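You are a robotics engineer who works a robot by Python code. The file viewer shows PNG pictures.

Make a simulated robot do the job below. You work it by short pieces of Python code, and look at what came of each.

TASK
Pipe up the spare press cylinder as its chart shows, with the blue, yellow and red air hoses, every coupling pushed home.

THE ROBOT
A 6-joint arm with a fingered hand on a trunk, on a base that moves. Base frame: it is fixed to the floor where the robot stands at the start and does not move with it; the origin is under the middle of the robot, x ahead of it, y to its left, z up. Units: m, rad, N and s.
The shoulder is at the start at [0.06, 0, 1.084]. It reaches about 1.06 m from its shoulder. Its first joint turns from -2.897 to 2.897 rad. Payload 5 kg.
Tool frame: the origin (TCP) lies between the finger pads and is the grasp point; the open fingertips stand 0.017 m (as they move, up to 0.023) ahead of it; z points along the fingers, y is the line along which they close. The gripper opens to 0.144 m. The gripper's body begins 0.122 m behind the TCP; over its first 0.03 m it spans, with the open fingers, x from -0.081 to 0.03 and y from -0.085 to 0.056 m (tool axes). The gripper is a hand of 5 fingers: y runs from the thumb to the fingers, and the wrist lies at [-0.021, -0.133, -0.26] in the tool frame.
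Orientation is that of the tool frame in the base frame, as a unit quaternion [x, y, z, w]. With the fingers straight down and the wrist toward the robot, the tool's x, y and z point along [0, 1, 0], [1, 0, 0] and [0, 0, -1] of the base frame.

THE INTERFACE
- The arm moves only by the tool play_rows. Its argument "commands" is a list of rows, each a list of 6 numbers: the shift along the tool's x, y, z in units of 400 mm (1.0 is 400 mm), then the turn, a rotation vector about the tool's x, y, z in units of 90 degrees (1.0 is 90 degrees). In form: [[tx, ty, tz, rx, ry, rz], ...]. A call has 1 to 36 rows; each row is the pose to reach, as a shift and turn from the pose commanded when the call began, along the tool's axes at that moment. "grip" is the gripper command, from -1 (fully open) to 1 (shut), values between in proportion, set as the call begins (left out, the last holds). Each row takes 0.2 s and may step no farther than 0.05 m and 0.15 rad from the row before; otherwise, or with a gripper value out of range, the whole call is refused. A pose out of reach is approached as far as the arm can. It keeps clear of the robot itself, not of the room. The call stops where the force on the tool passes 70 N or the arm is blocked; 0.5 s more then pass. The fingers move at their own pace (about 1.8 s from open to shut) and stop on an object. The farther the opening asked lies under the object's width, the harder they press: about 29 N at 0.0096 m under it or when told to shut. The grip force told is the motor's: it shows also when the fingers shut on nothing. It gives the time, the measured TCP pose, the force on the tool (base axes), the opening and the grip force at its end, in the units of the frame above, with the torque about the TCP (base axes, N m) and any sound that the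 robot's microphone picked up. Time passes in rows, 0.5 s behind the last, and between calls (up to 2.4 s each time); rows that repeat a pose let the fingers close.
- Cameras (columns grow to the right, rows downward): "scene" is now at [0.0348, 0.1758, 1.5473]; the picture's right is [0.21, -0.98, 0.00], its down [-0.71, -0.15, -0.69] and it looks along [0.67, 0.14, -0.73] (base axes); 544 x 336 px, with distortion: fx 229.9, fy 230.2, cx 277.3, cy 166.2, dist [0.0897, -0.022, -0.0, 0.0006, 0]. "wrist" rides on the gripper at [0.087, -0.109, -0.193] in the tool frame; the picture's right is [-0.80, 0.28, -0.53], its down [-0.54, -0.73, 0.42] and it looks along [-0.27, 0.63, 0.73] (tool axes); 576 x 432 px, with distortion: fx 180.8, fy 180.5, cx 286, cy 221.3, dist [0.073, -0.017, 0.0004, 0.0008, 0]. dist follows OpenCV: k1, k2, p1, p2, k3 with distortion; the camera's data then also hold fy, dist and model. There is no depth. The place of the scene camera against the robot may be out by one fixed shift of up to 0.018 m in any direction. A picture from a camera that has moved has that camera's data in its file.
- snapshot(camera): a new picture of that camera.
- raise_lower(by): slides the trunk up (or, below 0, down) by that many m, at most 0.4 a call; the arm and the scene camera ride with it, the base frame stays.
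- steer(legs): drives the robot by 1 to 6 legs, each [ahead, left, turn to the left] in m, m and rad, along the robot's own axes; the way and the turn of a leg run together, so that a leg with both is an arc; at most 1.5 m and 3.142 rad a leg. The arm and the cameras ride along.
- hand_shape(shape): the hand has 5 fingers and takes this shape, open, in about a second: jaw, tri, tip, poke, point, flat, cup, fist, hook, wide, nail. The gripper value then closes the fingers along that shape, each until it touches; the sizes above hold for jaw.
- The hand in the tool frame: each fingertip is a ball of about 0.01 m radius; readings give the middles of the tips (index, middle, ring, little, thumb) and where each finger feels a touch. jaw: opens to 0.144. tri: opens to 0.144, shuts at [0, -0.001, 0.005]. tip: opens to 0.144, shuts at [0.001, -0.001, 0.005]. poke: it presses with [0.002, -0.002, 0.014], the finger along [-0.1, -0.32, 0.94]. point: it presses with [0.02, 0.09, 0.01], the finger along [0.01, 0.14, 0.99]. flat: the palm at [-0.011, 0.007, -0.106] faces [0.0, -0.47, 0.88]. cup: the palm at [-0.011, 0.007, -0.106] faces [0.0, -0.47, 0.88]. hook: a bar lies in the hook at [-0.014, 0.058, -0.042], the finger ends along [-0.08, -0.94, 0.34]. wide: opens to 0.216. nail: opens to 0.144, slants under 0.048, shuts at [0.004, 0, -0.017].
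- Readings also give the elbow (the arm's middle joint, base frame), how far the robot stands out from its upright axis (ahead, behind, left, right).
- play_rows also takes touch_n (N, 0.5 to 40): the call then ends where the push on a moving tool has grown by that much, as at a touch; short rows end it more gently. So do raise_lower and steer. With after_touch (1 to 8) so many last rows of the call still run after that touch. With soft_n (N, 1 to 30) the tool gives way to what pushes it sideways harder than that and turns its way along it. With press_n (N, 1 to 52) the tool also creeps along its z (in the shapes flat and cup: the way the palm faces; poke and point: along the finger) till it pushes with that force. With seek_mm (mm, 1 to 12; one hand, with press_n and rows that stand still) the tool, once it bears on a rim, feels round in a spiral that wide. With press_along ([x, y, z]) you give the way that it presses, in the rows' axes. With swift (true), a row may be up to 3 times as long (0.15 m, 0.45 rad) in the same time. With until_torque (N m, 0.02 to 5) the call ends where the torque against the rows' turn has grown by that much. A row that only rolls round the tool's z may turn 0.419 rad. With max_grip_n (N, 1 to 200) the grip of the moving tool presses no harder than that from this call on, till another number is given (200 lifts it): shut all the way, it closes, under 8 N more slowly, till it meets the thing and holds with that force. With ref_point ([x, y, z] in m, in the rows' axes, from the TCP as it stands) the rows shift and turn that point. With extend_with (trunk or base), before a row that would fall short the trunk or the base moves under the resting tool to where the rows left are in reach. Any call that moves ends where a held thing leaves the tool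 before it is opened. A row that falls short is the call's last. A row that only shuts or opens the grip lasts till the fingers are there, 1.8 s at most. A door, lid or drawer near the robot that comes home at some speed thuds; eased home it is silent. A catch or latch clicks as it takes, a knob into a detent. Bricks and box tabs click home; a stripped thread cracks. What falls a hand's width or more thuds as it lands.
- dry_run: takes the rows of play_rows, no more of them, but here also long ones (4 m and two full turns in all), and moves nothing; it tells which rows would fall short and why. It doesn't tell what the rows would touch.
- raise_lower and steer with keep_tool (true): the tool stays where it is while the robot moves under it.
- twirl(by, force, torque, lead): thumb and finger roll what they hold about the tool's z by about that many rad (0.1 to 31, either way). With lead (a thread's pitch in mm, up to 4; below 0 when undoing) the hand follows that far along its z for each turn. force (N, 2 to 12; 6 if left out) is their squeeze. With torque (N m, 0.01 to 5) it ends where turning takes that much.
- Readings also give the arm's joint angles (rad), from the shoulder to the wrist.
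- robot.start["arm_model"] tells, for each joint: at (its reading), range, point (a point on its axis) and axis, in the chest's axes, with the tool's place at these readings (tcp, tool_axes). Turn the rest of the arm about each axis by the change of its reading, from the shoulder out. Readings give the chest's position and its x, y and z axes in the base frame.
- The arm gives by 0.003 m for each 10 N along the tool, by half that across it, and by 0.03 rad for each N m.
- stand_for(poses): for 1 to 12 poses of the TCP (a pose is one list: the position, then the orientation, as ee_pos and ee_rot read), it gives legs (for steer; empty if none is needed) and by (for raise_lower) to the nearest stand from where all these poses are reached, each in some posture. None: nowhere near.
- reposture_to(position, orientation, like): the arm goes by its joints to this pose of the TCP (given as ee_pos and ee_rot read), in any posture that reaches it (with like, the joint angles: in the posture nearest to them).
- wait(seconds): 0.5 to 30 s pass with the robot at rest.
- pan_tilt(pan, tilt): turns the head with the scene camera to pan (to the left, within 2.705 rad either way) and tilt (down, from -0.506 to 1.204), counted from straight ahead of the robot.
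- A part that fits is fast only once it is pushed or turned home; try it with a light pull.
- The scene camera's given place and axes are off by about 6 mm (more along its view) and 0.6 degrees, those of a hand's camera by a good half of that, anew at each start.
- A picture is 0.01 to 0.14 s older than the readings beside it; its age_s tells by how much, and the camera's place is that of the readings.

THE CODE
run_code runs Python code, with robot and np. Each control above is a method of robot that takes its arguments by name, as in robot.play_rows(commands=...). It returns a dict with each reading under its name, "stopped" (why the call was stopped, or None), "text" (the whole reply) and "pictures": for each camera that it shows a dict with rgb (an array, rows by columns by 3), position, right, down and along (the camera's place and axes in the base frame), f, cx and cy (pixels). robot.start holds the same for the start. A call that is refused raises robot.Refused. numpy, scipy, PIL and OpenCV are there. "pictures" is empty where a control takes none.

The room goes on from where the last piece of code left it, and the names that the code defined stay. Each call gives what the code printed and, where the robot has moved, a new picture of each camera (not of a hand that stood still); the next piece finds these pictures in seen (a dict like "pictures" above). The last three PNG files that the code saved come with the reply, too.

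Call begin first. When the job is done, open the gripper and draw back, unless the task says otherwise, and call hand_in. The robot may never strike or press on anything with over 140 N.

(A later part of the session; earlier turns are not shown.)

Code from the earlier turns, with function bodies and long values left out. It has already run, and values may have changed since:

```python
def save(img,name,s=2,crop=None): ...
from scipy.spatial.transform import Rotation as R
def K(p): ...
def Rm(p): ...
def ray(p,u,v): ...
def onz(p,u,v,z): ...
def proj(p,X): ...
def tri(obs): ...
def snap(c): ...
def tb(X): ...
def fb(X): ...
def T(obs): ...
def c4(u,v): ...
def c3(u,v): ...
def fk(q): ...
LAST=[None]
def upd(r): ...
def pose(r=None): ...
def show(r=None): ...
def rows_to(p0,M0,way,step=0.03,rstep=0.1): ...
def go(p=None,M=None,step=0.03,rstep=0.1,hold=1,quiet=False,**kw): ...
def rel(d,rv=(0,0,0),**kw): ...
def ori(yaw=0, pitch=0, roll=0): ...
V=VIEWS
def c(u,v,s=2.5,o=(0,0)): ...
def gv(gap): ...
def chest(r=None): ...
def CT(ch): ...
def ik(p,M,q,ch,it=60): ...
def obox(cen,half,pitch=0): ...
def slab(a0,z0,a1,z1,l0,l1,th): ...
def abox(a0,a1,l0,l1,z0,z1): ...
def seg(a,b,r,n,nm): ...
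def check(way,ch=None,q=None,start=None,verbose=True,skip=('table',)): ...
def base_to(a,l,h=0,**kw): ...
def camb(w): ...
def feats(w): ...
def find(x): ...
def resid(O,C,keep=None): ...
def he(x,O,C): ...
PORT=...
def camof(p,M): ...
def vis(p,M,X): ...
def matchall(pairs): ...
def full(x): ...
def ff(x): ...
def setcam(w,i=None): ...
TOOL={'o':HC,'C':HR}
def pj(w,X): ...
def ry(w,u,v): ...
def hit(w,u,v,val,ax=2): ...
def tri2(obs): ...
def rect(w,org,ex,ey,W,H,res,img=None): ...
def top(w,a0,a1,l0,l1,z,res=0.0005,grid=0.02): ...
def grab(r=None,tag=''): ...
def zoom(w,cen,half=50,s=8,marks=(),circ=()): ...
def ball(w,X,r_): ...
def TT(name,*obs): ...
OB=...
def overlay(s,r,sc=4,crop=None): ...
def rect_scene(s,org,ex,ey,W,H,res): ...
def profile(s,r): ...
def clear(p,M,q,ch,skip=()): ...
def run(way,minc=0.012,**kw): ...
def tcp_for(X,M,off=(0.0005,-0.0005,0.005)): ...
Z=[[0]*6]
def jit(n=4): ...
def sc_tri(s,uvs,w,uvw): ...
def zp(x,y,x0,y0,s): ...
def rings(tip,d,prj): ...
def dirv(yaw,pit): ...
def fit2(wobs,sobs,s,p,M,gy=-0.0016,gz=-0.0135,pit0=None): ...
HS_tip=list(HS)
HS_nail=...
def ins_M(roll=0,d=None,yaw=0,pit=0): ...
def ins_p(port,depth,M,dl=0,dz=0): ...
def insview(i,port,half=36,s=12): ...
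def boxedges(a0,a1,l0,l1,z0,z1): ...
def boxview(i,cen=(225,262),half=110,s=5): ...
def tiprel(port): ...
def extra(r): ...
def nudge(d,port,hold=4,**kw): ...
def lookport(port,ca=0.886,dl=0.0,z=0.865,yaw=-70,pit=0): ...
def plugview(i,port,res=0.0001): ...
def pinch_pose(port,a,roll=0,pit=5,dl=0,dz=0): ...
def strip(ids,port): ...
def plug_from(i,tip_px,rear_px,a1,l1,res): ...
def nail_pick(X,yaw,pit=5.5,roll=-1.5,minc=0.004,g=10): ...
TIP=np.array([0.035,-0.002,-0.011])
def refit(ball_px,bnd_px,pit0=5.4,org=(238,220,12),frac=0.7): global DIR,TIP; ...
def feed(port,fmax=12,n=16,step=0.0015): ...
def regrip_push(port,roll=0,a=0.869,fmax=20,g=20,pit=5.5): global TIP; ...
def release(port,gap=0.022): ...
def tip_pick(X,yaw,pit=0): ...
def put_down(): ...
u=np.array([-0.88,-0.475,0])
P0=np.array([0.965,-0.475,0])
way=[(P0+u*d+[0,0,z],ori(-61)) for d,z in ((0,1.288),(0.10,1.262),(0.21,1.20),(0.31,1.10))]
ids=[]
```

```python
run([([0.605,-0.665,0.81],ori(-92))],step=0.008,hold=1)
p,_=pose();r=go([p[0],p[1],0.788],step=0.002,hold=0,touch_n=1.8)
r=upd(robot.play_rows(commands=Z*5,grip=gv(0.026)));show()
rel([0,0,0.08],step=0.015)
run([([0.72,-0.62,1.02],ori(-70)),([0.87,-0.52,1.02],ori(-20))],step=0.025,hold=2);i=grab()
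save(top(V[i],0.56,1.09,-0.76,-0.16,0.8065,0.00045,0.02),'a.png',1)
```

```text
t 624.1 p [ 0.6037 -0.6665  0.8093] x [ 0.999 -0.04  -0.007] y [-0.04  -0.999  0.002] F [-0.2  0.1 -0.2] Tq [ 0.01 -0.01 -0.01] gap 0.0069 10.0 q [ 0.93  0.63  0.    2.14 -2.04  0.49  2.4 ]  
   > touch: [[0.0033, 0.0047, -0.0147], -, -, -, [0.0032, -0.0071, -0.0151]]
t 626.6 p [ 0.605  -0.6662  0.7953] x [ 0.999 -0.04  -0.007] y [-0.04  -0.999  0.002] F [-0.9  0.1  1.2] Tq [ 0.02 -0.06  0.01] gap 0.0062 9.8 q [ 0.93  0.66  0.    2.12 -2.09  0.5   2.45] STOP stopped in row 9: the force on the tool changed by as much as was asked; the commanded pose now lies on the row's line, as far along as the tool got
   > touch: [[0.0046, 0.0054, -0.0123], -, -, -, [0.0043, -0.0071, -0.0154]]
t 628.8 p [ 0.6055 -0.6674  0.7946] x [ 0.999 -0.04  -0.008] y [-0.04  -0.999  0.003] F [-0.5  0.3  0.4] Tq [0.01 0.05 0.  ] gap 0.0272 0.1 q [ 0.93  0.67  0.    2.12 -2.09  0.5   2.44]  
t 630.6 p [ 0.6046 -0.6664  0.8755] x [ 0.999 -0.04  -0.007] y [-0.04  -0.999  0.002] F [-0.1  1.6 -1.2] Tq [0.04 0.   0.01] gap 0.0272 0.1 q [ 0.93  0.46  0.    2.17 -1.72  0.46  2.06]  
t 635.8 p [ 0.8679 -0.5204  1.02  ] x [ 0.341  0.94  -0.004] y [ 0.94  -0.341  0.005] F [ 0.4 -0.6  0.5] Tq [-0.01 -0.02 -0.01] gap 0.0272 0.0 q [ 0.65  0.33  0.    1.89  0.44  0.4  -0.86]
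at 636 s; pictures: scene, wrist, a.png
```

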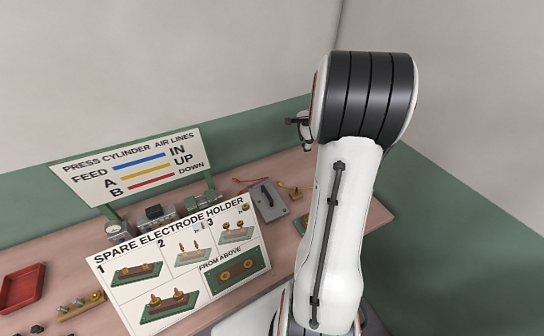

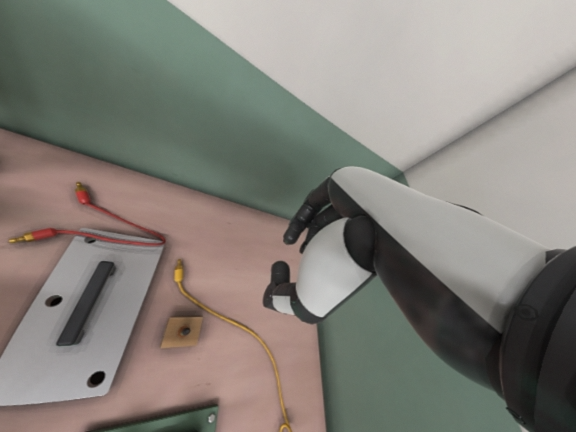

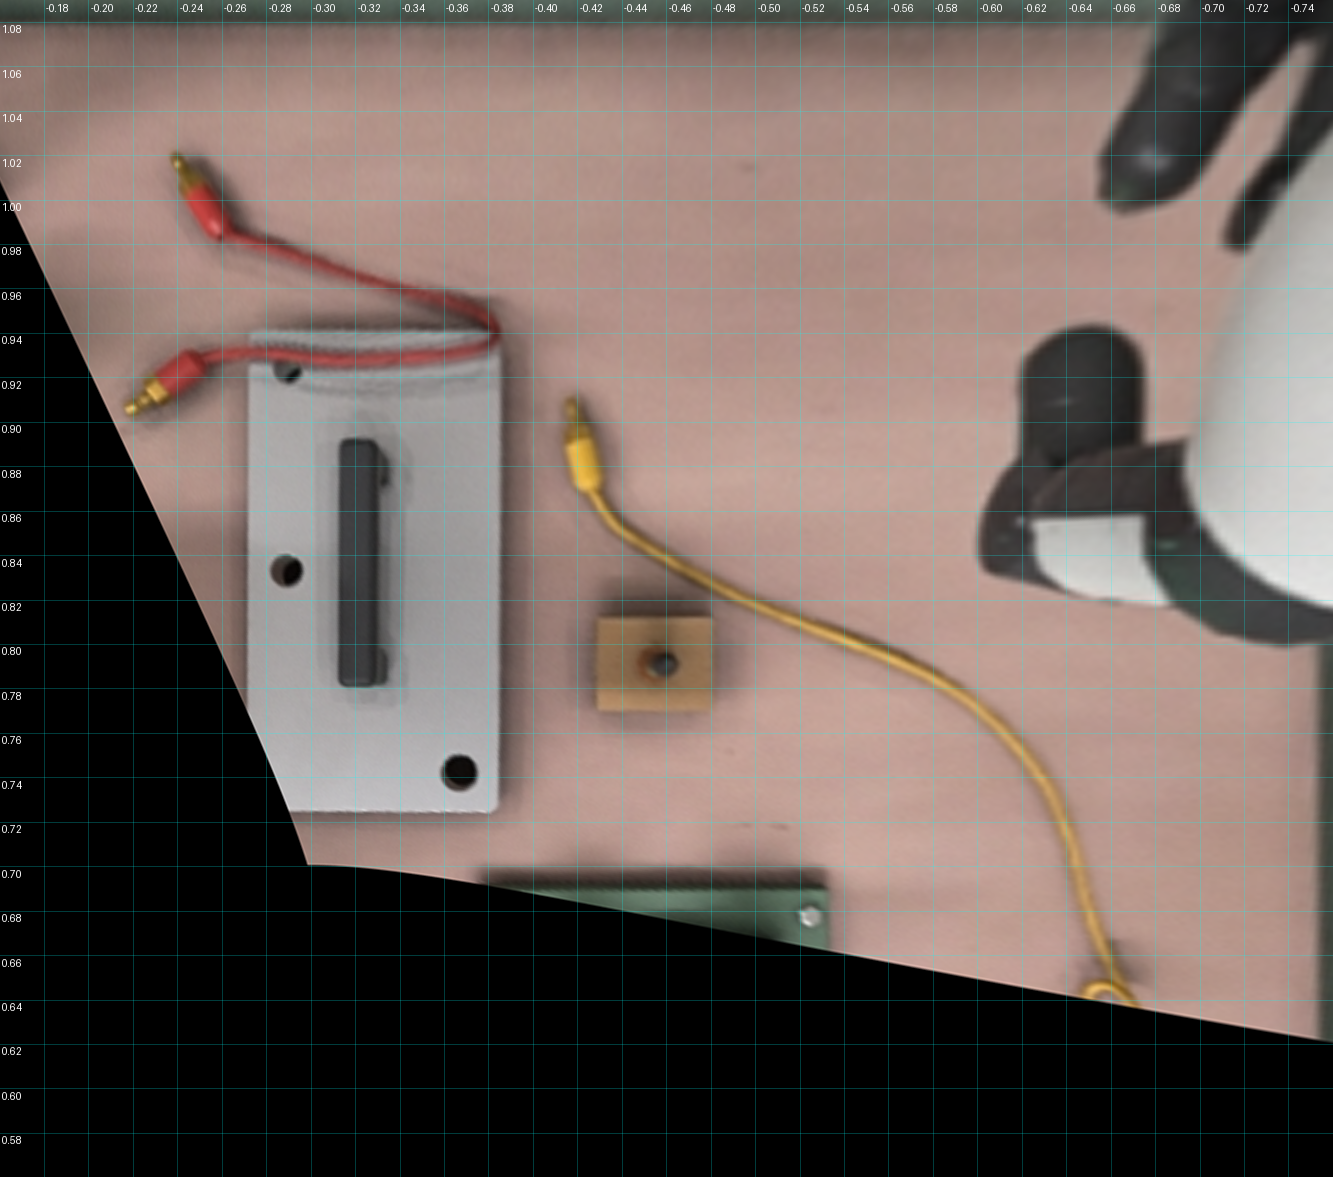

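```python
OB['rwall']=abox(-1,1.3,-1,-0.757,0,2);OB['holder']=abox(0.6,0.692,-0.532,-0.37,0.79,0.88)
r=upd(robot.hand_shape(shape='tip'));HS=HS_tip
run([([0.68,-0.64,1.0],ori(-10))],step=0.025,hold=2,grip=gv(0.019),max_grip_n=20);i=grab()
save(top(V[i],0.52,0.72,-0.76,-0.54,0.8065,0.00025,0.02),'b.png',1)
run([([0.86,-0.5,1.05],ori(-30)),([0.87,-0.46,0.9],ori(-79))],step=0.025,hold=2);i=grab()
save(top(V[i],0.83,0.93,-0.47,-0.36,0.8065,0.000125,0.01),'a.png',1)
```

```text
t 640.0 p [ 0.6829 -0.6393  1.0008] x [0.175 0.985 0.   ] y [ 0.985 -0.175  0.   ] F [ 0.7  0.3 -0.3] Tq [ 0.01 -0.01  0.01] gap 0.0175 0.0 q [ 1.13  0.34  0.    1.92  0.69  0.79 -1.82]  
t 645.3 p [ 0.8718 -0.4621  0.8996] x [0.982 0.187 0.002] y [ 0.187 -0.982  0.001] F [-0.9  0.3  0.1] Tq [0.03 0.   0.  ] gap 0.0173 0.1 q [ 0.29  0.56  0.    1.9  -1.27  0.76  1.78]
at 645 s; pictures: scene, wrist, b.png, a.png
```

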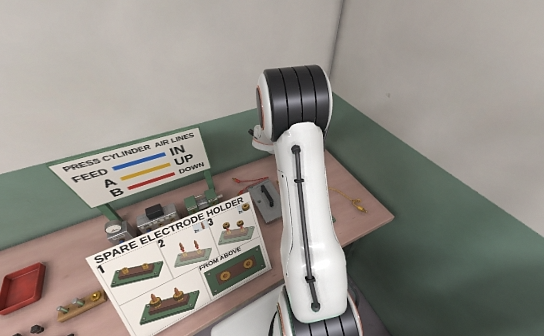

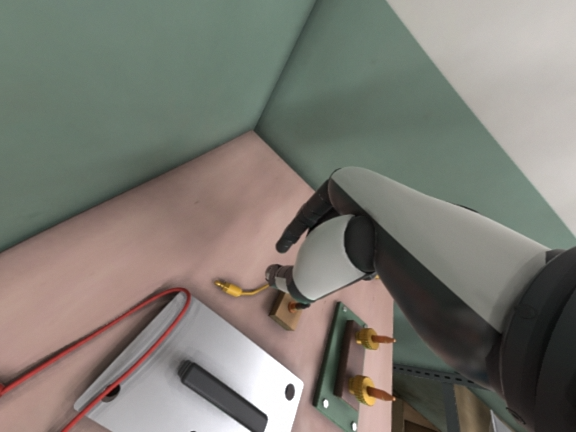

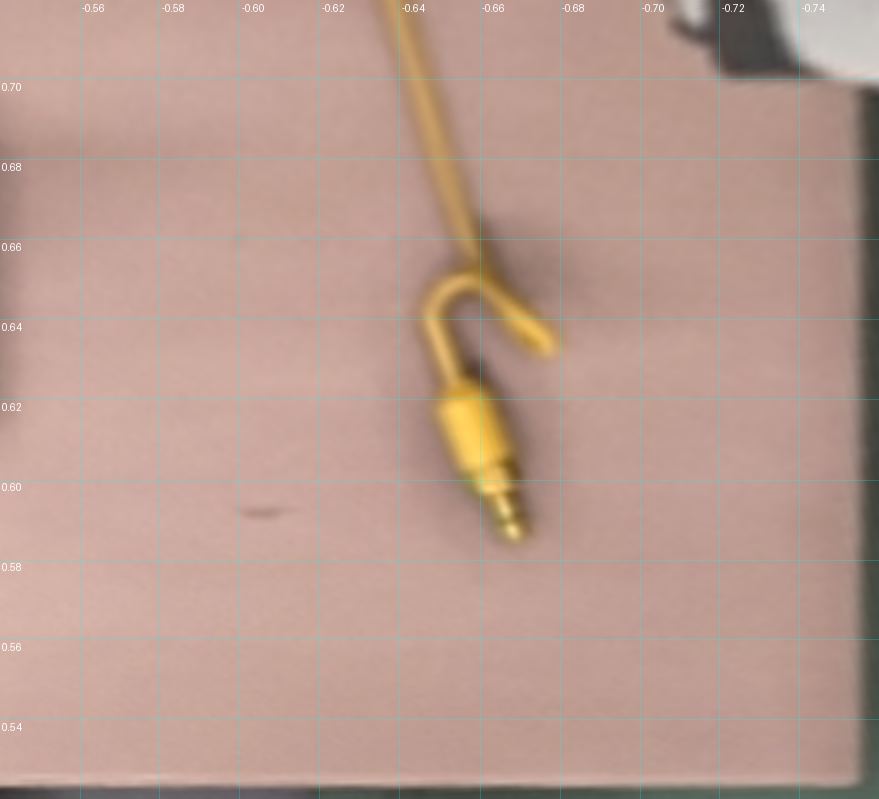

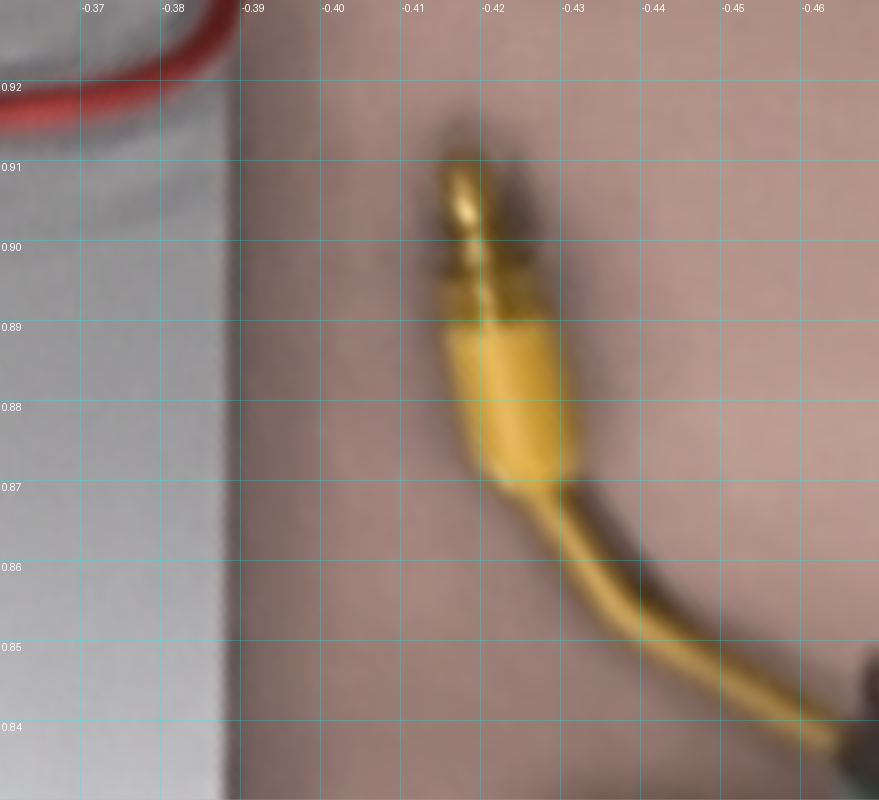

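```python
X,ang=plug_from(i,(463,150),(535,495),0.93,-0.36,0.000125)
X=X+[0,-0.0015,0]
M=ori(ang-90,-10,0);pg=tcp_for(X,M,(0.001,-0.0005,0.0107));check([(pg+[0,0,0.05],M),(pg,M)])
r=upd(robot.play_rows(commands=Z*3,grip=gv(0.02)))
tip_pick(X,ang-90,-10)
```

```text
len 0.04405412154384647 grip at [ 0.8804 -0.4243] ang 11.788183299107642
[ 0.8813 -0.4261  0.8672] err 0.000 q [ 0.19  0.71  0.    1.72 -1.22  0.98  1.57] min|q6| 0.87 worst [(0.039, 'plate', 'thumb'), (0.051, 'handle', 'thumb')] end [(0.039, 'plate', 'thumb'), (0.051, 'handle', 'thumb')]
[ 0.8813 -0.4261  0.8172] err 0.000 q [ 0.19  0.82  0.    1.7  -1.26  0.93  1.67] min|q6| 0.93 worst [(0.004, 'plate', 'thumb'), (0.033, 'peg', 'curl')] end [(0.004, 'plate', 'thumb'), (0.033, 'peg', 'curl')]
t 648.3 p [ 0.879  -0.4262  0.8373] x [ 0.963  0.201 -0.178] y [ 0.205 -0.979  0.   ] F [-0.1 -0.5  0. ] Tq [-0.03  0.01  0.01] gap 0.0192 0.1 q [ 0.19  0.76  0.    1.73 -1.25  0.95  1.64]  
t 651.1 p [ 0.8809 -0.4272  0.8195] x [ 0.963  0.203 -0.177] y [ 0.206 -0.979 -0.002] F [-0.1 -0.9 -0.7] Tq [ 0.   -0.01 -0.03] gap 0.0194 0.0 q [ 0.19  0.81  0.    1.71 -1.26  0.93  1.67] STOP stopped in row 11: the force on the tool changed by as much as was asked; the commanded pose now lies on the row's line, as far along as the tool got
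t 654.3 p [ 0.8796 -0.4278  0.8191] x [ 0.965  0.195 -0.174] y [ 0.197 -0.98  -0.003] F [ 0.4 -0.6  3. ] Tq [-0.04  0.01  0.01] gap 0.0064 5.4 q [ 0.19  0.8   0.    1.71 -1.26  0.93  1.68]  
   > touch: [[0.0038, 0.0059, 0.0114], -, -, -, [0.0012, -0.0084, 0.0094]]
t 655.5 p [ 0.8807 -0.4281  0.8244] x [ 0.965  0.195 -0.173] y [ 0.197 -0.98  -0.005] F [-0.2  0.1  0.4] Tq [ 0.01  0.01 -0.02] gap 0.0063 5.4 q [ 0.19  0.79  0.    1.72 -1.25  0.94  1.66]  
   > touch: [[0.0019, 0.0034, 0.0091], -, -, -, [0.0011, -0.0095, 0.0088]]
at 656 s; pictures: scene, wrist, a.png
```

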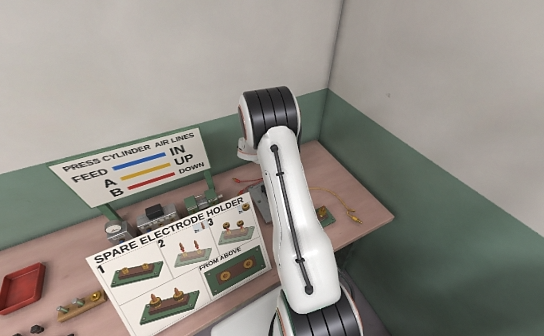

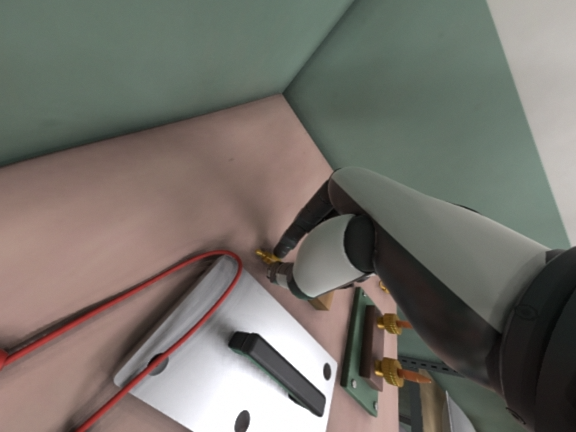

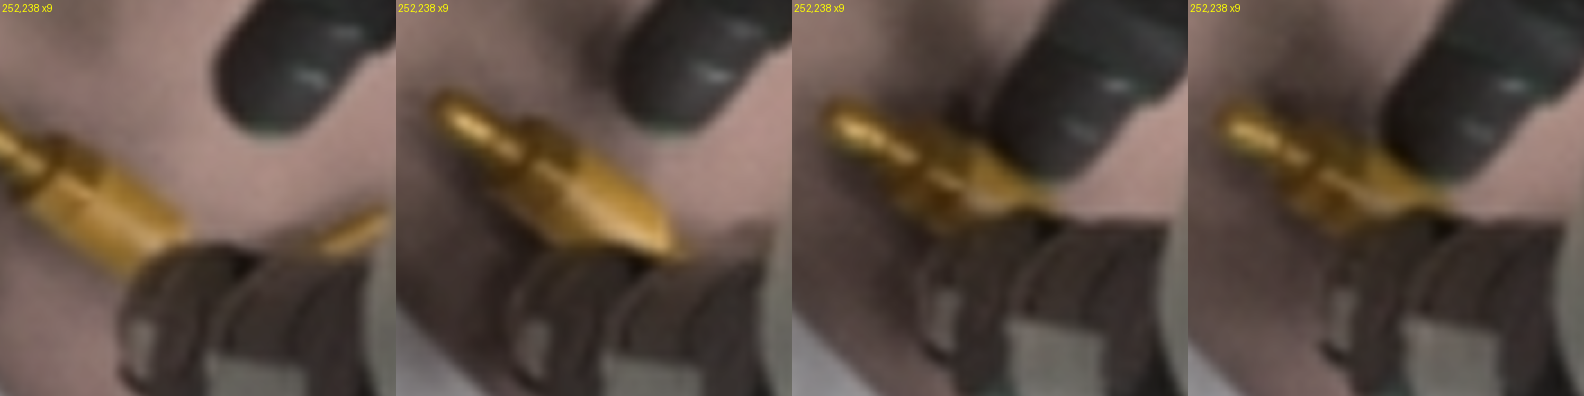

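```python
run([([0.91,-0.46,0.828],ori(-75,-10)),([0.945,-0.52,0.826],ori(-68,-10))],step=0.008,rstep=0.05)
put_down()
r=upd(robot.hand_shape(shape='nail'));HS=HS_nail
run([([0.94,-0.56,0.89],ori(-68,3))],grip=gv(0.024),max_grip_n=20,hold=3);i=grab()
save(top(V[i],0.88,1.0,-0.59,-0.45,0.8065,0.00016,0.01),'a.png',1)
```

```text
t 662.4 p [ 0.9428 -0.5191  0.8256] x [ 0.913  0.368 -0.175] y [ 0.373 -0.928 -0.002] F [-0.   0.4 -0.3] Tq [ 0.01  0.01 -0.03] gap 0.0063 5.0 q [ 0.33  0.92  0.    1.47 -1.24  0.81  1.4 ]  
   > touch: [[0.0024, 0.003, 0.0091], -, -, -, [0.0017, -0.0086, 0.009]]
t 664.1 p [ 0.9438 -0.5194  0.8188] x [ 0.914  0.368 -0.173] y [ 0.373 -0.928 -0.001] F [-0.2  0.8  1.4] Tq [-0.03 -0.01 -0.01] gap 0.0063 5.3 q [ 0.33  0.92  0.    1.47 -1.25  0.8   1.41] STOP stopped in row 5: the force on the tool changed by as much as was asked; the commanded pose now lies on the row's line, as far along as the tool got
   > touch: [[0.0022, 0.0029, 0.0089], -, -, -, [0.0008, -0.0085, 0.0097]]
t 666.1 p [ 0.9436 -0.5194  0.8186] x [ 0.914  0.368 -0.173] y [ 0.373 -0.928 -0.001] F [-0.   0.3  1. ] Tq [-0.05 -0.02 -0.04] gap 0.0233 0.1 q [ 0.33  0.93  0.    1.47 -1.25  0.8   1.41]  
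t 667.5 p [ 0.9421 -0.5184  0.8877] x [ 0.914  0.368 -0.173] y [ 0.373 -0.928 -0.001] F [ 0.5  0.2 -0.1] Tq [-0.02 -0.01  0.01] gap 0.0232 0.1 q [ 0.33  0.8   0.    1.5  -1.17  0.86  1.27]  
t 670.2 p [ 0.94   -0.5594  0.8889] x [0.925 0.375 0.057] y [ 0.376 -0.927  0.001] F [ 0.3  0.8 -0.4] Tq [ 0.   -0.01  0.02] gap 0.0414 0.1 q [ 0.46  0.73  0.    1.62 -1.15  0.52  1.48]
at 670 s; pictures: scene, wrist, a.png
```

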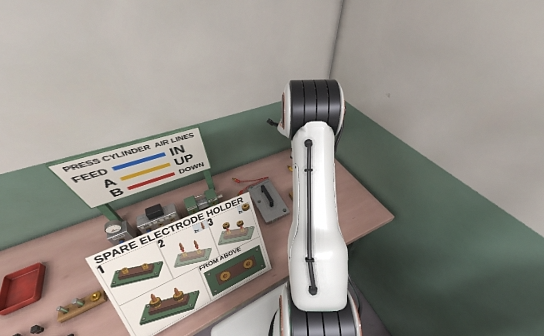

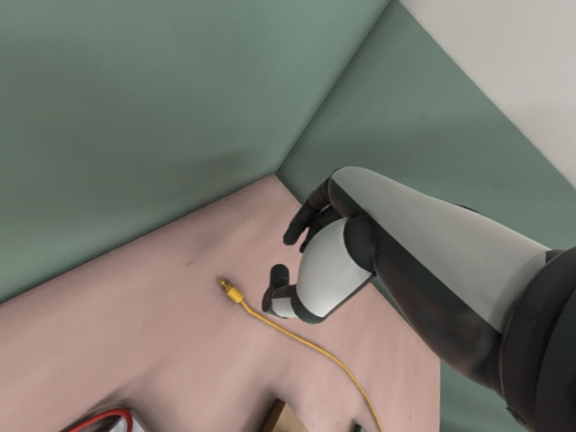

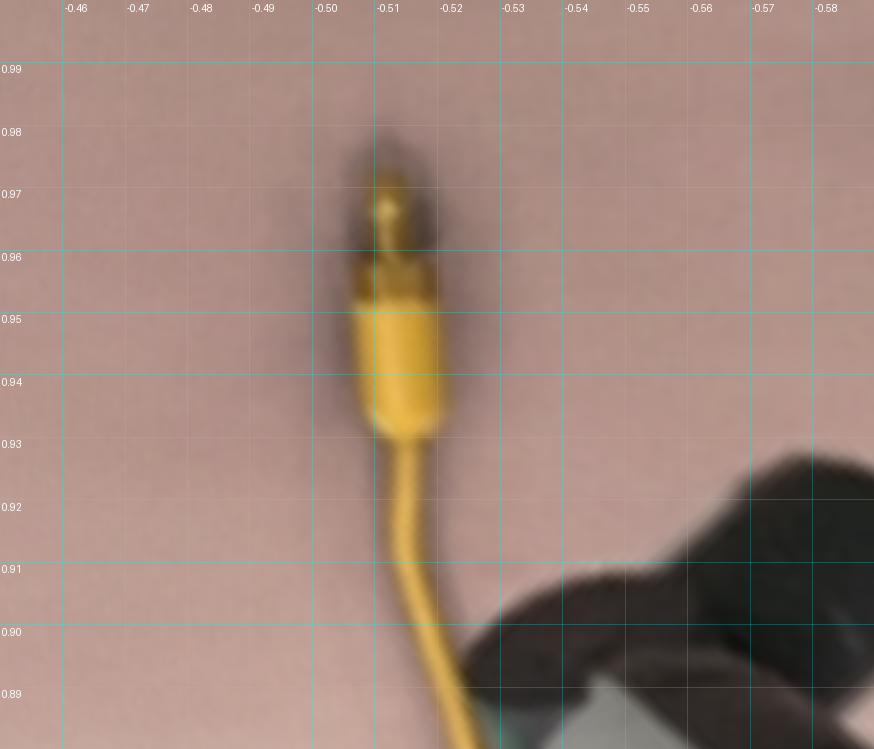

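```python
r=upd(robot.play_rows(commands=Z*4,grip=gv(0.024)));show()
X,ang=plug_from(i,(384,168),(406,440),1.0,-0.45,0.00016)
i=nail_pick(X,ang-90)
p,M=pose();ids=[]
for tgt in ([0.90,-0.55,0.95],[0.82,-0.6,1.12],[0.78,-0.62,1.25],[0.78,-0.6,1.36]):
    run([(tgt,M)],step=0.012,hold=2);ids.append(grab())
save(np.hstack([V[k]['rgb'][180:430,150:400] for k in ids]),'b.png',1.6)
```

```text
t 671.5 p [ 0.94   -0.5594  0.889 ] x [0.926 0.374 0.055] y [ 0.374 -0.927 -0.   ] F [-1.1 -0.2 -0.3] Tq [ 0.02 -0.01  0.05] gap 0.025 0.1 q [ 0.46  0.73  0.    1.62 -1.15  0.52  1.48]  
len 0.04366212088298048 grip at [ 0.9419 -0.514 ] ang 4.624151328429031
t 677.0 p [ 0.9415 -0.5154  0.7939] x [0.992 0.078 0.097] y [ 0.077 -0.997  0.022] F [0.3 0.2 1.1] Tq [0.04 0.04 0.02] gap 0.0244 0.1 q [ 0.34  0.92  0.    1.58 -1.39  0.71  2.02] STOP stopped in row 10: the force on the tool changed by as much as was asked; the commanded pose now lies on the row's line, as far along as the tool got
   > touch: [-, -, -, -, [-0.0028, -0.0152, -0.0075]]
t 680.0 p [ 0.9413 -0.5167  0.7923] x [0.992 0.079 0.097] y [ 0.077 -0.997  0.024] F [0.1 0.5 2.6] Tq [ 0.   -0.01  0.  ] gap 0.0096 5.5 q [ 0.34  0.93  0.    1.58 -1.39  0.71  2.03]  
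   > touch: [[0.0055, 0.005, -0.013], -, -, -, [0.0016, -0.0098, -0.0145]]
t 681.8 p [ 0.9406 -0.5165  0.8036] x [0.992 0.079 0.097] y [ 0.077 -0.997  0.024] F [-1.  -0.4 -0.2] Tq [-0.01  0.04 -0.02] gap 0.0073 9.9 q [ 0.34  0.9   0.    1.59 -1.37  0.72  2.  ]  
   > touch: [[0.0037, 0.0045, -0.0137], -, -, -, [0.0026, -0.008, -0.0157]]
t 684.9 p [ 0.901  -0.5487  0.9495] x [0.992 0.077 0.099] y [ 0.075 -0.997  0.023] F [-1.1  0.3 -0.3] Tq [ 0.    0.   -0.04] gap 0.0071 10.2 q [ 0.42  0.57  0.    1.73 -1.18  0.77  1.66]  
   > touch: [[0.004, 0.0048, -0.014], -, -, -, [0.003, -0.0077, -0.0161]]
t 689.2 p [ 0.8196 -0.6016  1.1201] x [0.992 0.079 0.099] y [ 0.077 -0.997  0.023] F [-0.5  0.1 -0.5] Tq [ 0.01  0.02 -0.01] gap 0.0071 10.0 q [ 0.58  0.23  0.    1.76 -0.94  0.89  1.14]  
   > touch: [[0.0037, 0.0049, -0.0133], -, -, -, [0.003, -0.0083, -0.0149]]
t 692.4 p [ 0.7802 -0.619   1.2521] x [0.993 0.078 0.092] y [ 0.077 -0.997  0.019] F [ 0.6 -1.1 -1.4] Tq [ 0.02 -0.02  0.04] gap 0.007 9.9 q [ 0.65  0.11  0.    1.6  -0.84  1.14  0.76]  
   > touch: [[0.0033, 0.0048, -0.0144], -, -, -, [0.0036, -0.0086, -0.0154]]
t 695.2 p [ 0.7813 -0.6005  1.3589] x [0.992 0.081 0.098] y [ 0.079 -0.997  0.025] F [ 0.2 -1.1 -0.3] Tq [-0.02 -0.04  0.  ] gap 0.0068 9.7 q [ 0.62  0.1   0.    1.34 -0.89  1.43  0.56]  
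   > touch: [[0.0043, 0.005, -0.0143], -, -, -, [0.0022, -0.008, -0.0154]]
at 695 s; pictures: scene, wrist, a.png, b.png
```

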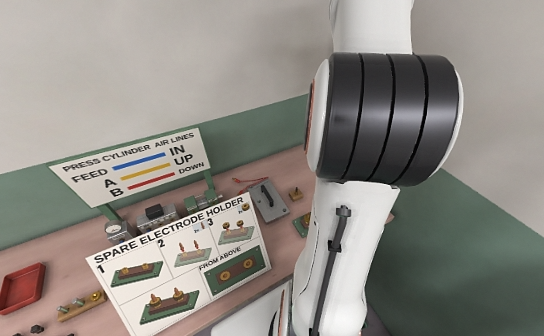

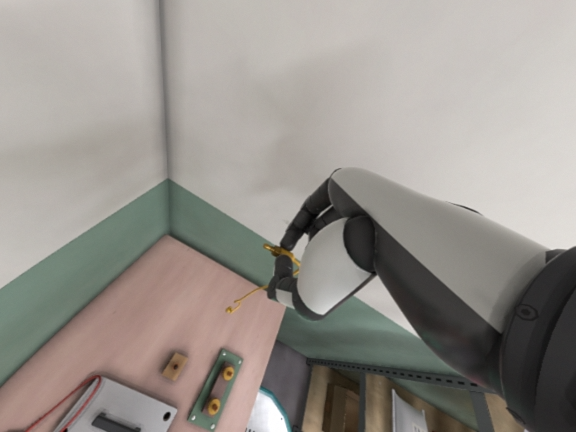

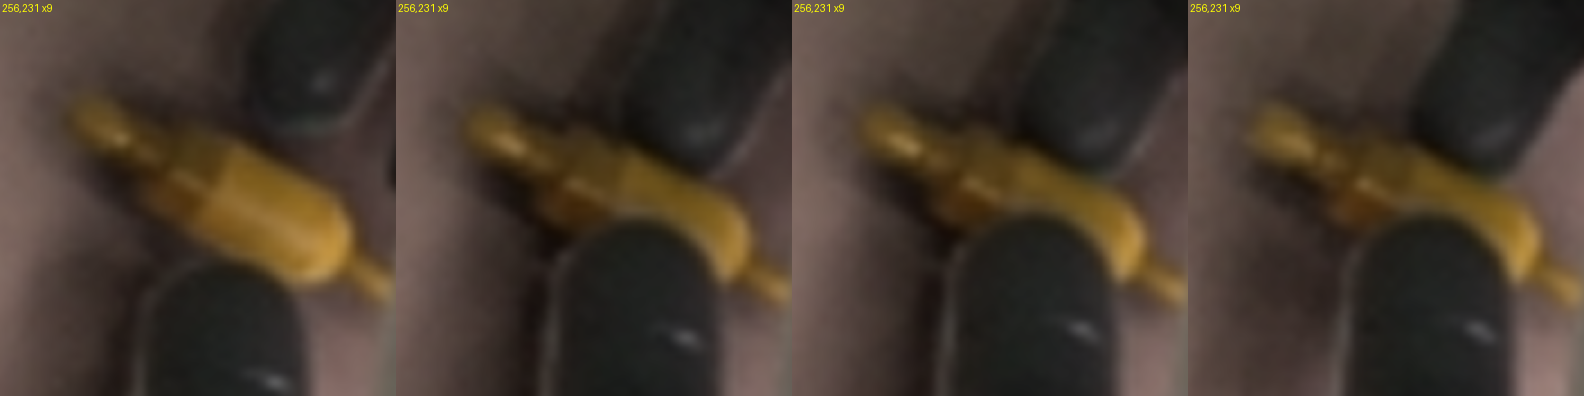

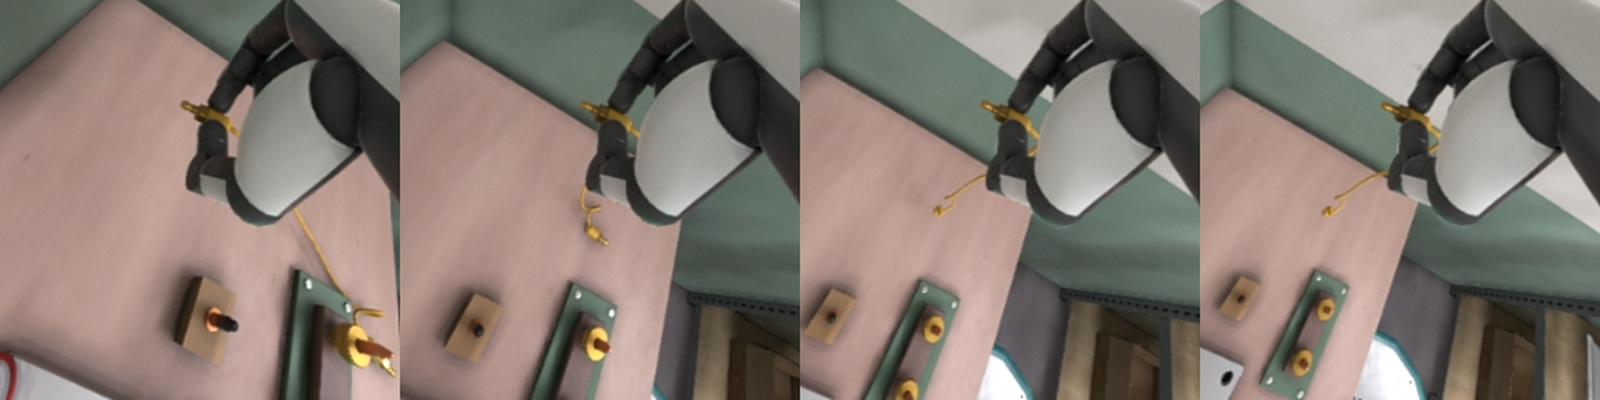

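```python
Mc=ori(-88,5.5,0)
run([([0.85,-0.58,1.38],Mc),([0.855,-0.35,1.38],Mc),([0.855,-0.12,1.37],Mc)],step=0.012,hold=1)
base_to(0.27,0.22,keep_tool=True)
run([([0.855,0.12,1.37],Mc),([0.86,0.30,1.36],Mc)],step=0.012,hold=4);i=grab()
robot.pan_tilt(pan=0.0,tilt=0.75);s=snap('scene')
save(zoom(V[i],(262,275),50,9,[pj(TOOL,TIP)]),'a.png',1);save(s,'b.png',5,(200,60,380,260))
```

```text
t 709.6 p [ 0.855  -0.1219  1.3701] x [0.995 0.035 0.096] y [ 0.035 -0.999 -0.001] F [-0.3 -0.5 -0.2] Tq [ 0.04 -0.05 -0.01] gap 0.0068 10.4 q [-0.39  0.22  0.    1.15 -1.56  2.38  0.9 ]  
   > touch: [[0.0043, 0.0046, -0.0148], -, -, -, [0.0029, -0.0079, -0.0155]]
base [ 0.2711  0.2125  1.1729 -0.0009]
t 718.4 p [ 0.8558 -0.1255  1.3709] x [0.995 0.037 0.097] y [ 0.036 -0.999  0.007] F [-0.2  0.1  0.2] Tq [-0.01 -0.02 -0.01] gap 0.0068 9.9 q [ 0.42  0.24  0.    1.13 -1.06  1.68  0.64]  
   > touch: [[0.0037, 0.0051, -0.0138], -, -, -, [0.003, -0.008, -0.0152]]
t 728.8 p [0.8617 0.2986 1.3592] x [0.995 0.036 0.095] y [ 0.037 -0.999  0.001] F [0.1 0.  0.2] Tq [-0.    0.06  0.  ] gap 0.0055 9.9 q [-0.42  0.26  0.    1.13 -1.56  2.39  0.92]  
   > touch: [[0.0056, 0.0049, -0.0141], -, -, -, [0.0047, -0.008, -0.0143]]
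at 731 s; pictures: scene, wrist, a.png, b.png
```

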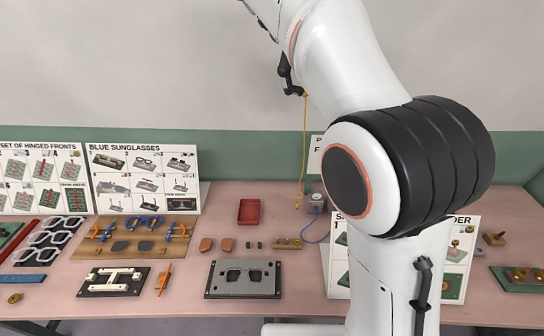

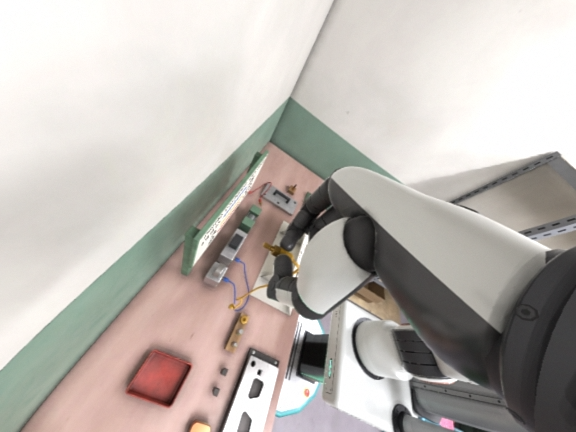

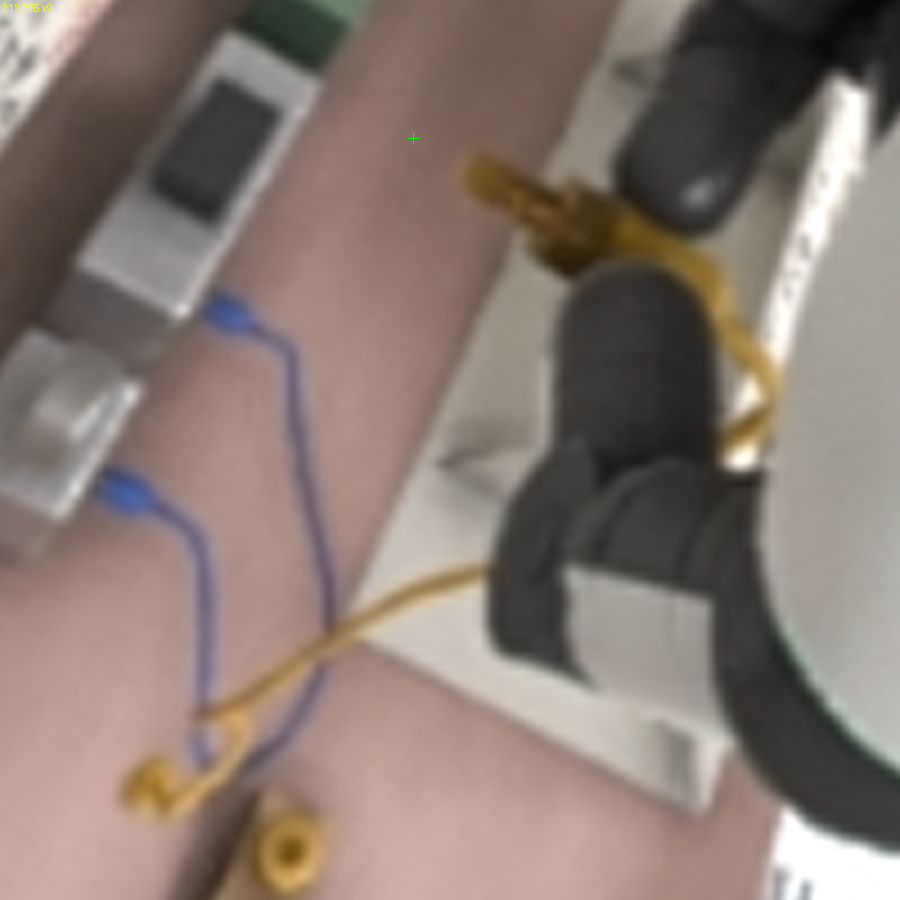

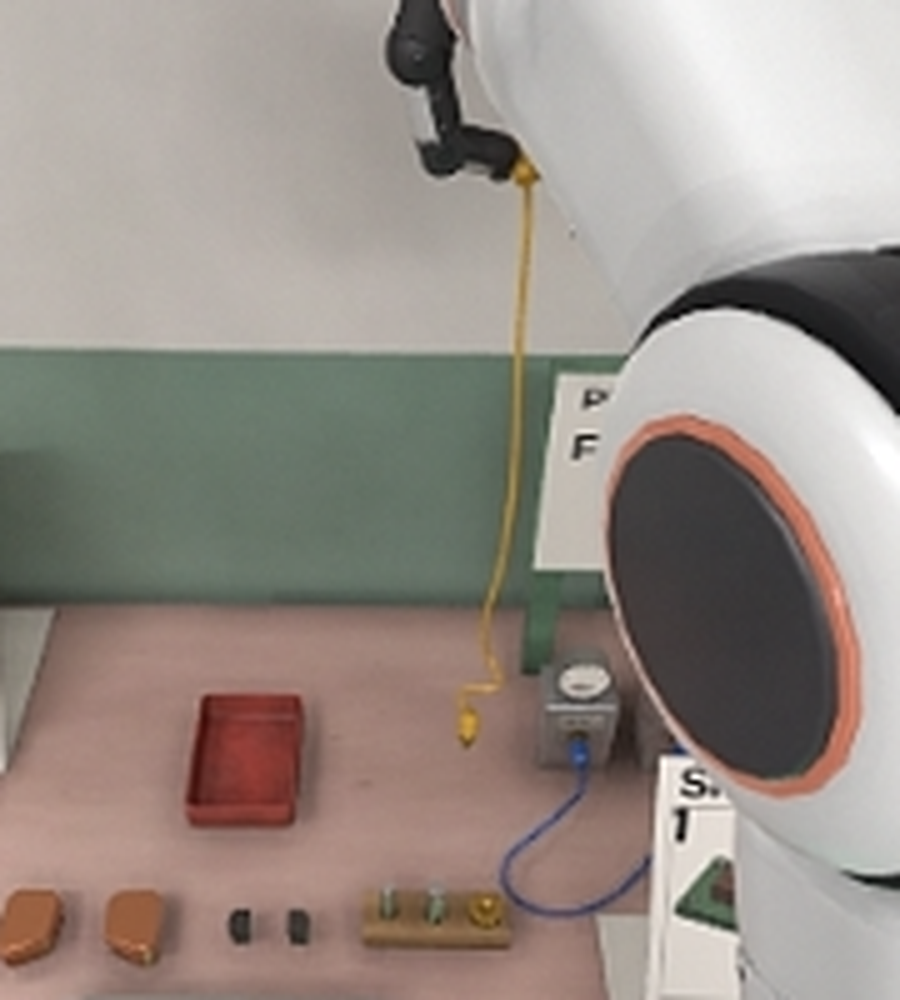

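```python
ids=[]
way=[([0.945,0.35,1.29],Mc),([0.945,0.35,1.25],Mc),([0.87,0.32,1.215],Mc),([0.835,0.24,1.16],Mc),([0.84,0.13,1.08],Mc)]
check(way)
for w_ in way:
    run([w_],step=0.01,hold=2);ids.append(grab())
save(np.hstack([top(V[k],0.72,1.08,0.16,0.5,0.8065,0.0009) for k in ids[1:]]),'a.png',1)
```

```text
[0.945 0.35  1.29 ] err 0.000 q [-0.45  0.57  0.    0.86 -1.53  2.36  0.99] min|q6| 2.35 worst [(0.055, 'wall', 'cam'), (0.154, 'air', 'index')] end [(0.055, 'wall', 'cam'), (0.154, 'air', 'index')]
[0.945 0.35  1.25 ] err 0.000 q [-0.45  0.54  0.    1.   -1.41  2.2   1.17] min|q6| 2.20 worst [(0.055, 'wall', 'cam'), (0.136, 'air', 'index')] end [(0.055, 'wall', 'cam'), (0.119, 'air', 'index')]
[0.87  0.32  1.215] err 0.000 q [-0.46  0.27  0.    1.47 -1.26  1.96  1.43] min|q6| 1.96 worst [(0.073, 'wall', 'cam'), (0.115, 'air', 'index')] end [(0.125, 'air', 'index'), (0.13, 'wall', 'cam')]
[0.835 0.24  1.16 ] err 0.000 q [-0.34  0.12  0.    1.8  -1.16  1.68  1.57] min|q6| 1.68 worst [(0.122, 'air', 'index'), (0.137, 'wall', 'cam')] end [(0.135, 'air', 'index'), (0.144, 'el', 'curl')]
[0.84 0.13 1.08] err 0.000 q [-0.11  0.15  0.    1.97 -1.11  1.31  1.68] min|q6| 1.31 worst [(0.075, 'el', 'curl'), (0.125, 'air', 'index1')] end [(0.075, 'el', 'curl'), (0.125, 'air', 'index1')]
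t 735.0 p [0.9431 0.3507 1.2909] x [0.995 0.036 0.095] y [ 0.037 -0.999  0.001] F [ 0.5 -0.6 -0.4] Tq [ 0.01 -0.04  0.01] gap 0.0052 10.3 q [-0.44  0.56  0.    0.87 -1.53  2.36  0.99]  
   > touch: [[0.0038, 0.0053, -0.0136], -, -, -, [0.003, -0.0087, -0.0157]]
t 736.9 p [0.9465 0.3503 1.249 ] x [0.995 0.036 0.095] y [ 0.037 -0.999  0.001] F [ 0.5  0.4 -0.3] Tq [-0.01 -0.01 -0.01] gap 0.0052 10.0 q [-0.44  0.54  0.    1.01 -1.41  2.19  1.16]  
   > touch: [[0.0035, 0.0044, -0.0133], -, -, -, [0.0033, -0.0069, -0.0149]]
t 739.4 p [0.8692 0.3204 1.2156] x [0.995 0.03  0.1  ] y [ 0.03  -1.    -0.001] F [-0.9 -0.4  0. ] Tq [ 0.01 -0.01  0.03] gap 0.0052 10.3 q [-0.45  0.26  0.    1.48 -1.26  1.96  1.43]  
   > touch: [[0.0039, 0.005, -0.0148], -, -, -, [0.0031, -0.0076, -0.0148]]
t 742.4 p [0.8351 0.2412 1.1601] x [0.996 0.029 0.089] y [ 0.03  -1.    -0.001] F [-0.2  0.2  0.2] Tq [0.01 0.03 0.03] gap 0.0052 10.1 q [-0.32  0.12  0.    1.8  -1.16  1.68  1.56]  
   > touch: [[0.0037, 0.0049, -0.014], -, -, -, [0.0029, -0.0066, -0.015]]
t 746.6 p [0.8427 0.1293 1.0804] x [0.994 0.041 0.101] y [ 0.041 -0.999 -0.002] F [-0.8  0.2  0.4] Tq [0.03 0.   0.  ] gap 0.0052 10.2 q [-0.09  0.14  0.    1.98 -1.1   1.29  1.68]  
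   > touch: [[0.0036, 0.0059, -0.0143], -, -, -, [0.0035, -0.0075, -0.0153]]
at 747 s; pictures: scene, wrist, a.png
```

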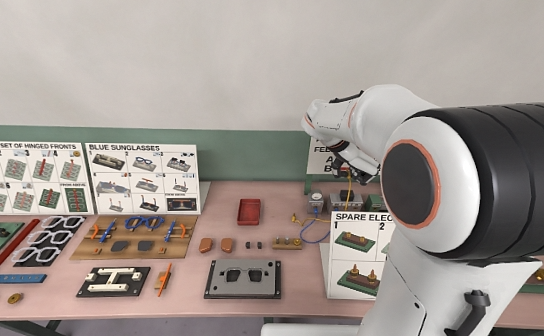

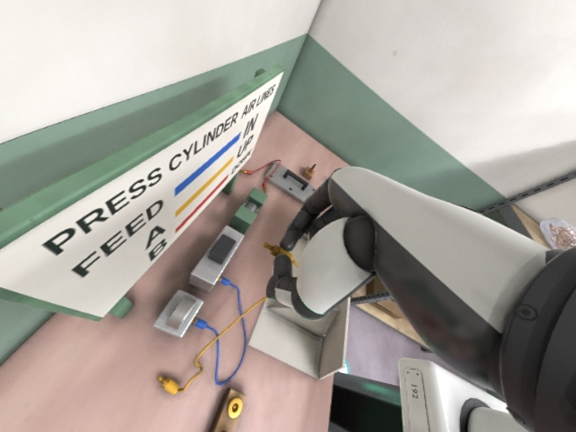

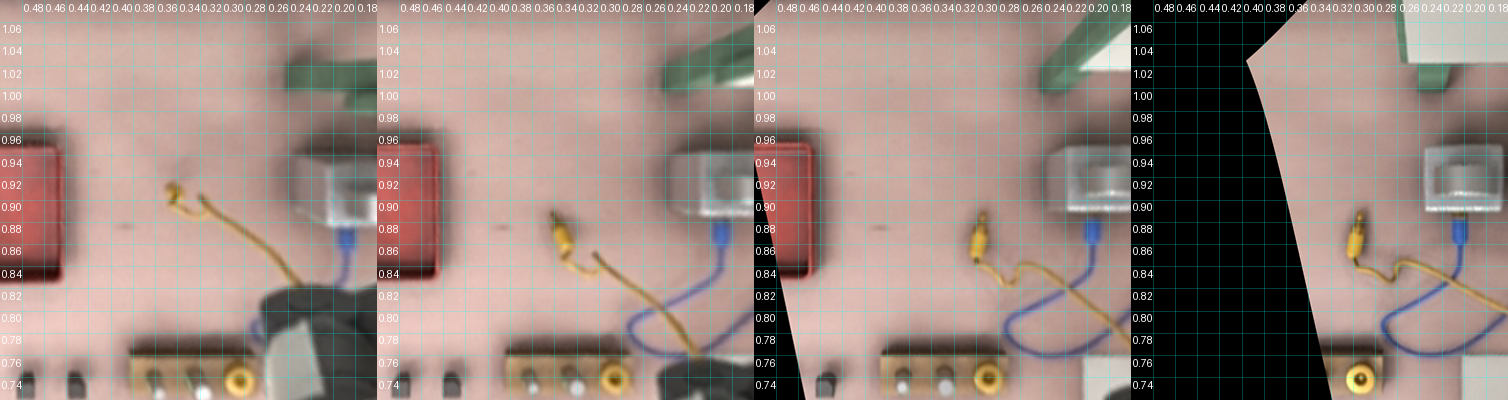

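```python
def addplug(k):
    P=PORT[k];OB['p'+k]=obox([0.8765,P[1],P[2]],[0.0145,0.0062,0.0062]);OB['p'+k]=(OB['p'+k][0],OB['p'+k][1]*[1,0.92,0.92],R.from_euler('x',25,degrees=True).as_matrix())
addplug('IN');addplug('FEED')
TIP=np.array([0.0325,-0.003,-0.0113]);DIR=dirv(np.radians(-3),np.radians(5.5))
qn=np.array(LAST[0]['joint angles'])
for ro in (12,16,20,25):
    Mi=ins_M(ro);p=ins_p('A',0.016,Mi);q,e=ik(p,Mi,qn,chest());print(ro,q.round(2),clear(p,Mi,q,chest(),('table',))[:4])
Mi=ins_M(20)
ids=[]
for w_ in [([0.845,0.08,1.0],ins_M(10)),([0.848,0.07,0.92],Mi),(ins_p('A',-0.012,Mi),Mi)]:
    run([w_],step=0.008,rstep=0.05,hold=2,minc=0.006);ids.append(grab())
i=ids[-1];save(insview(i,'A',30),'a.png',1);save(V[i],'b.png',2.5)
```

```text
12 [ 0.09  0.65  0.    1.9  -0.96  0.76  2.  ] [(0.0, 'pIN', 'thumb'), (0.001, 'valve', 'thumb'), (0.014, 'air', 'cam'), (0.016, 'sol', 'thumb')]
16 [ 0.13  0.64  0.    1.89 -0.84  0.72  1.89] [(0.001, 'valve', 'thumb'), (0.003, 'pIN', 'thumb'), (0.014, 'air', 'cam'), (0.015, 'sol', 'thumb')]
20 [ 0.17  0.64  0.    1.88 -0.71  0.69  1.76] [(0.001, 'valve', 'thumb'), (0.006, 'pIN', 'thumb'), (0.014, 'air', 'cam'), (0.015, 'sol', 'thumb')]
25 [ 0.21  0.64  0.    1.87 -0.54  0.67  1.59] [(0.001, 'valve', 'thumb'), (0.008, 'pIN', 'thumb'), (0.013, 'cyl', 'index1'), (0.014, 'air', 'cam')]
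t 749.5 p [0.8424 0.0797 0.9983] x [ 0.994 -0.077  0.082] y [-0.062 -0.983 -0.174] F [ 0.1  0.6 -0.1] Tq [ 0.   -0.03  0.02] gap 0.0052 9.9 q [ 0.1   0.27  0.    1.98 -0.9   1.05  1.68]  
   > touch: [[0.004, 0.0055, -0.0135], -, -, -, [0.0042, -0.0074, -0.0156]]
t 752.3 p [0.8485 0.0691 0.9205] x [ 0.994 -0.075  0.076] y [-0.045 -0.938 -0.343] F [-0.2 -0.1 -0.6] Tq [ 0.03  0.02 -0.02] gap 0.0052 10.7 q [ 0.22  0.42  0.    1.97 -0.66  0.8   1.58]  
   > touch: [[0.004, 0.0053, -0.0136], -, -, -, [0.0031, -0.0067, -0.0151]]
t 755.0 p [0.8475 0.0877 0.8375] x [ 0.994 -0.082  0.074] y [-0.052 -0.938 -0.342] F [-0.6 -0.7 -0.3] Tq [-0.01  0.02 -0.01] gap 0.0051 10.0 q [ 0.19  0.58  0.    1.98 -0.74  0.64  1.81]  
   > touch: [[0.0046, 0.0051, -0.0138], -, -, -, [0.0027, -0.007, -0.0155]]
at 755 s; pictures: scene, wrist, a.png, b.png
```

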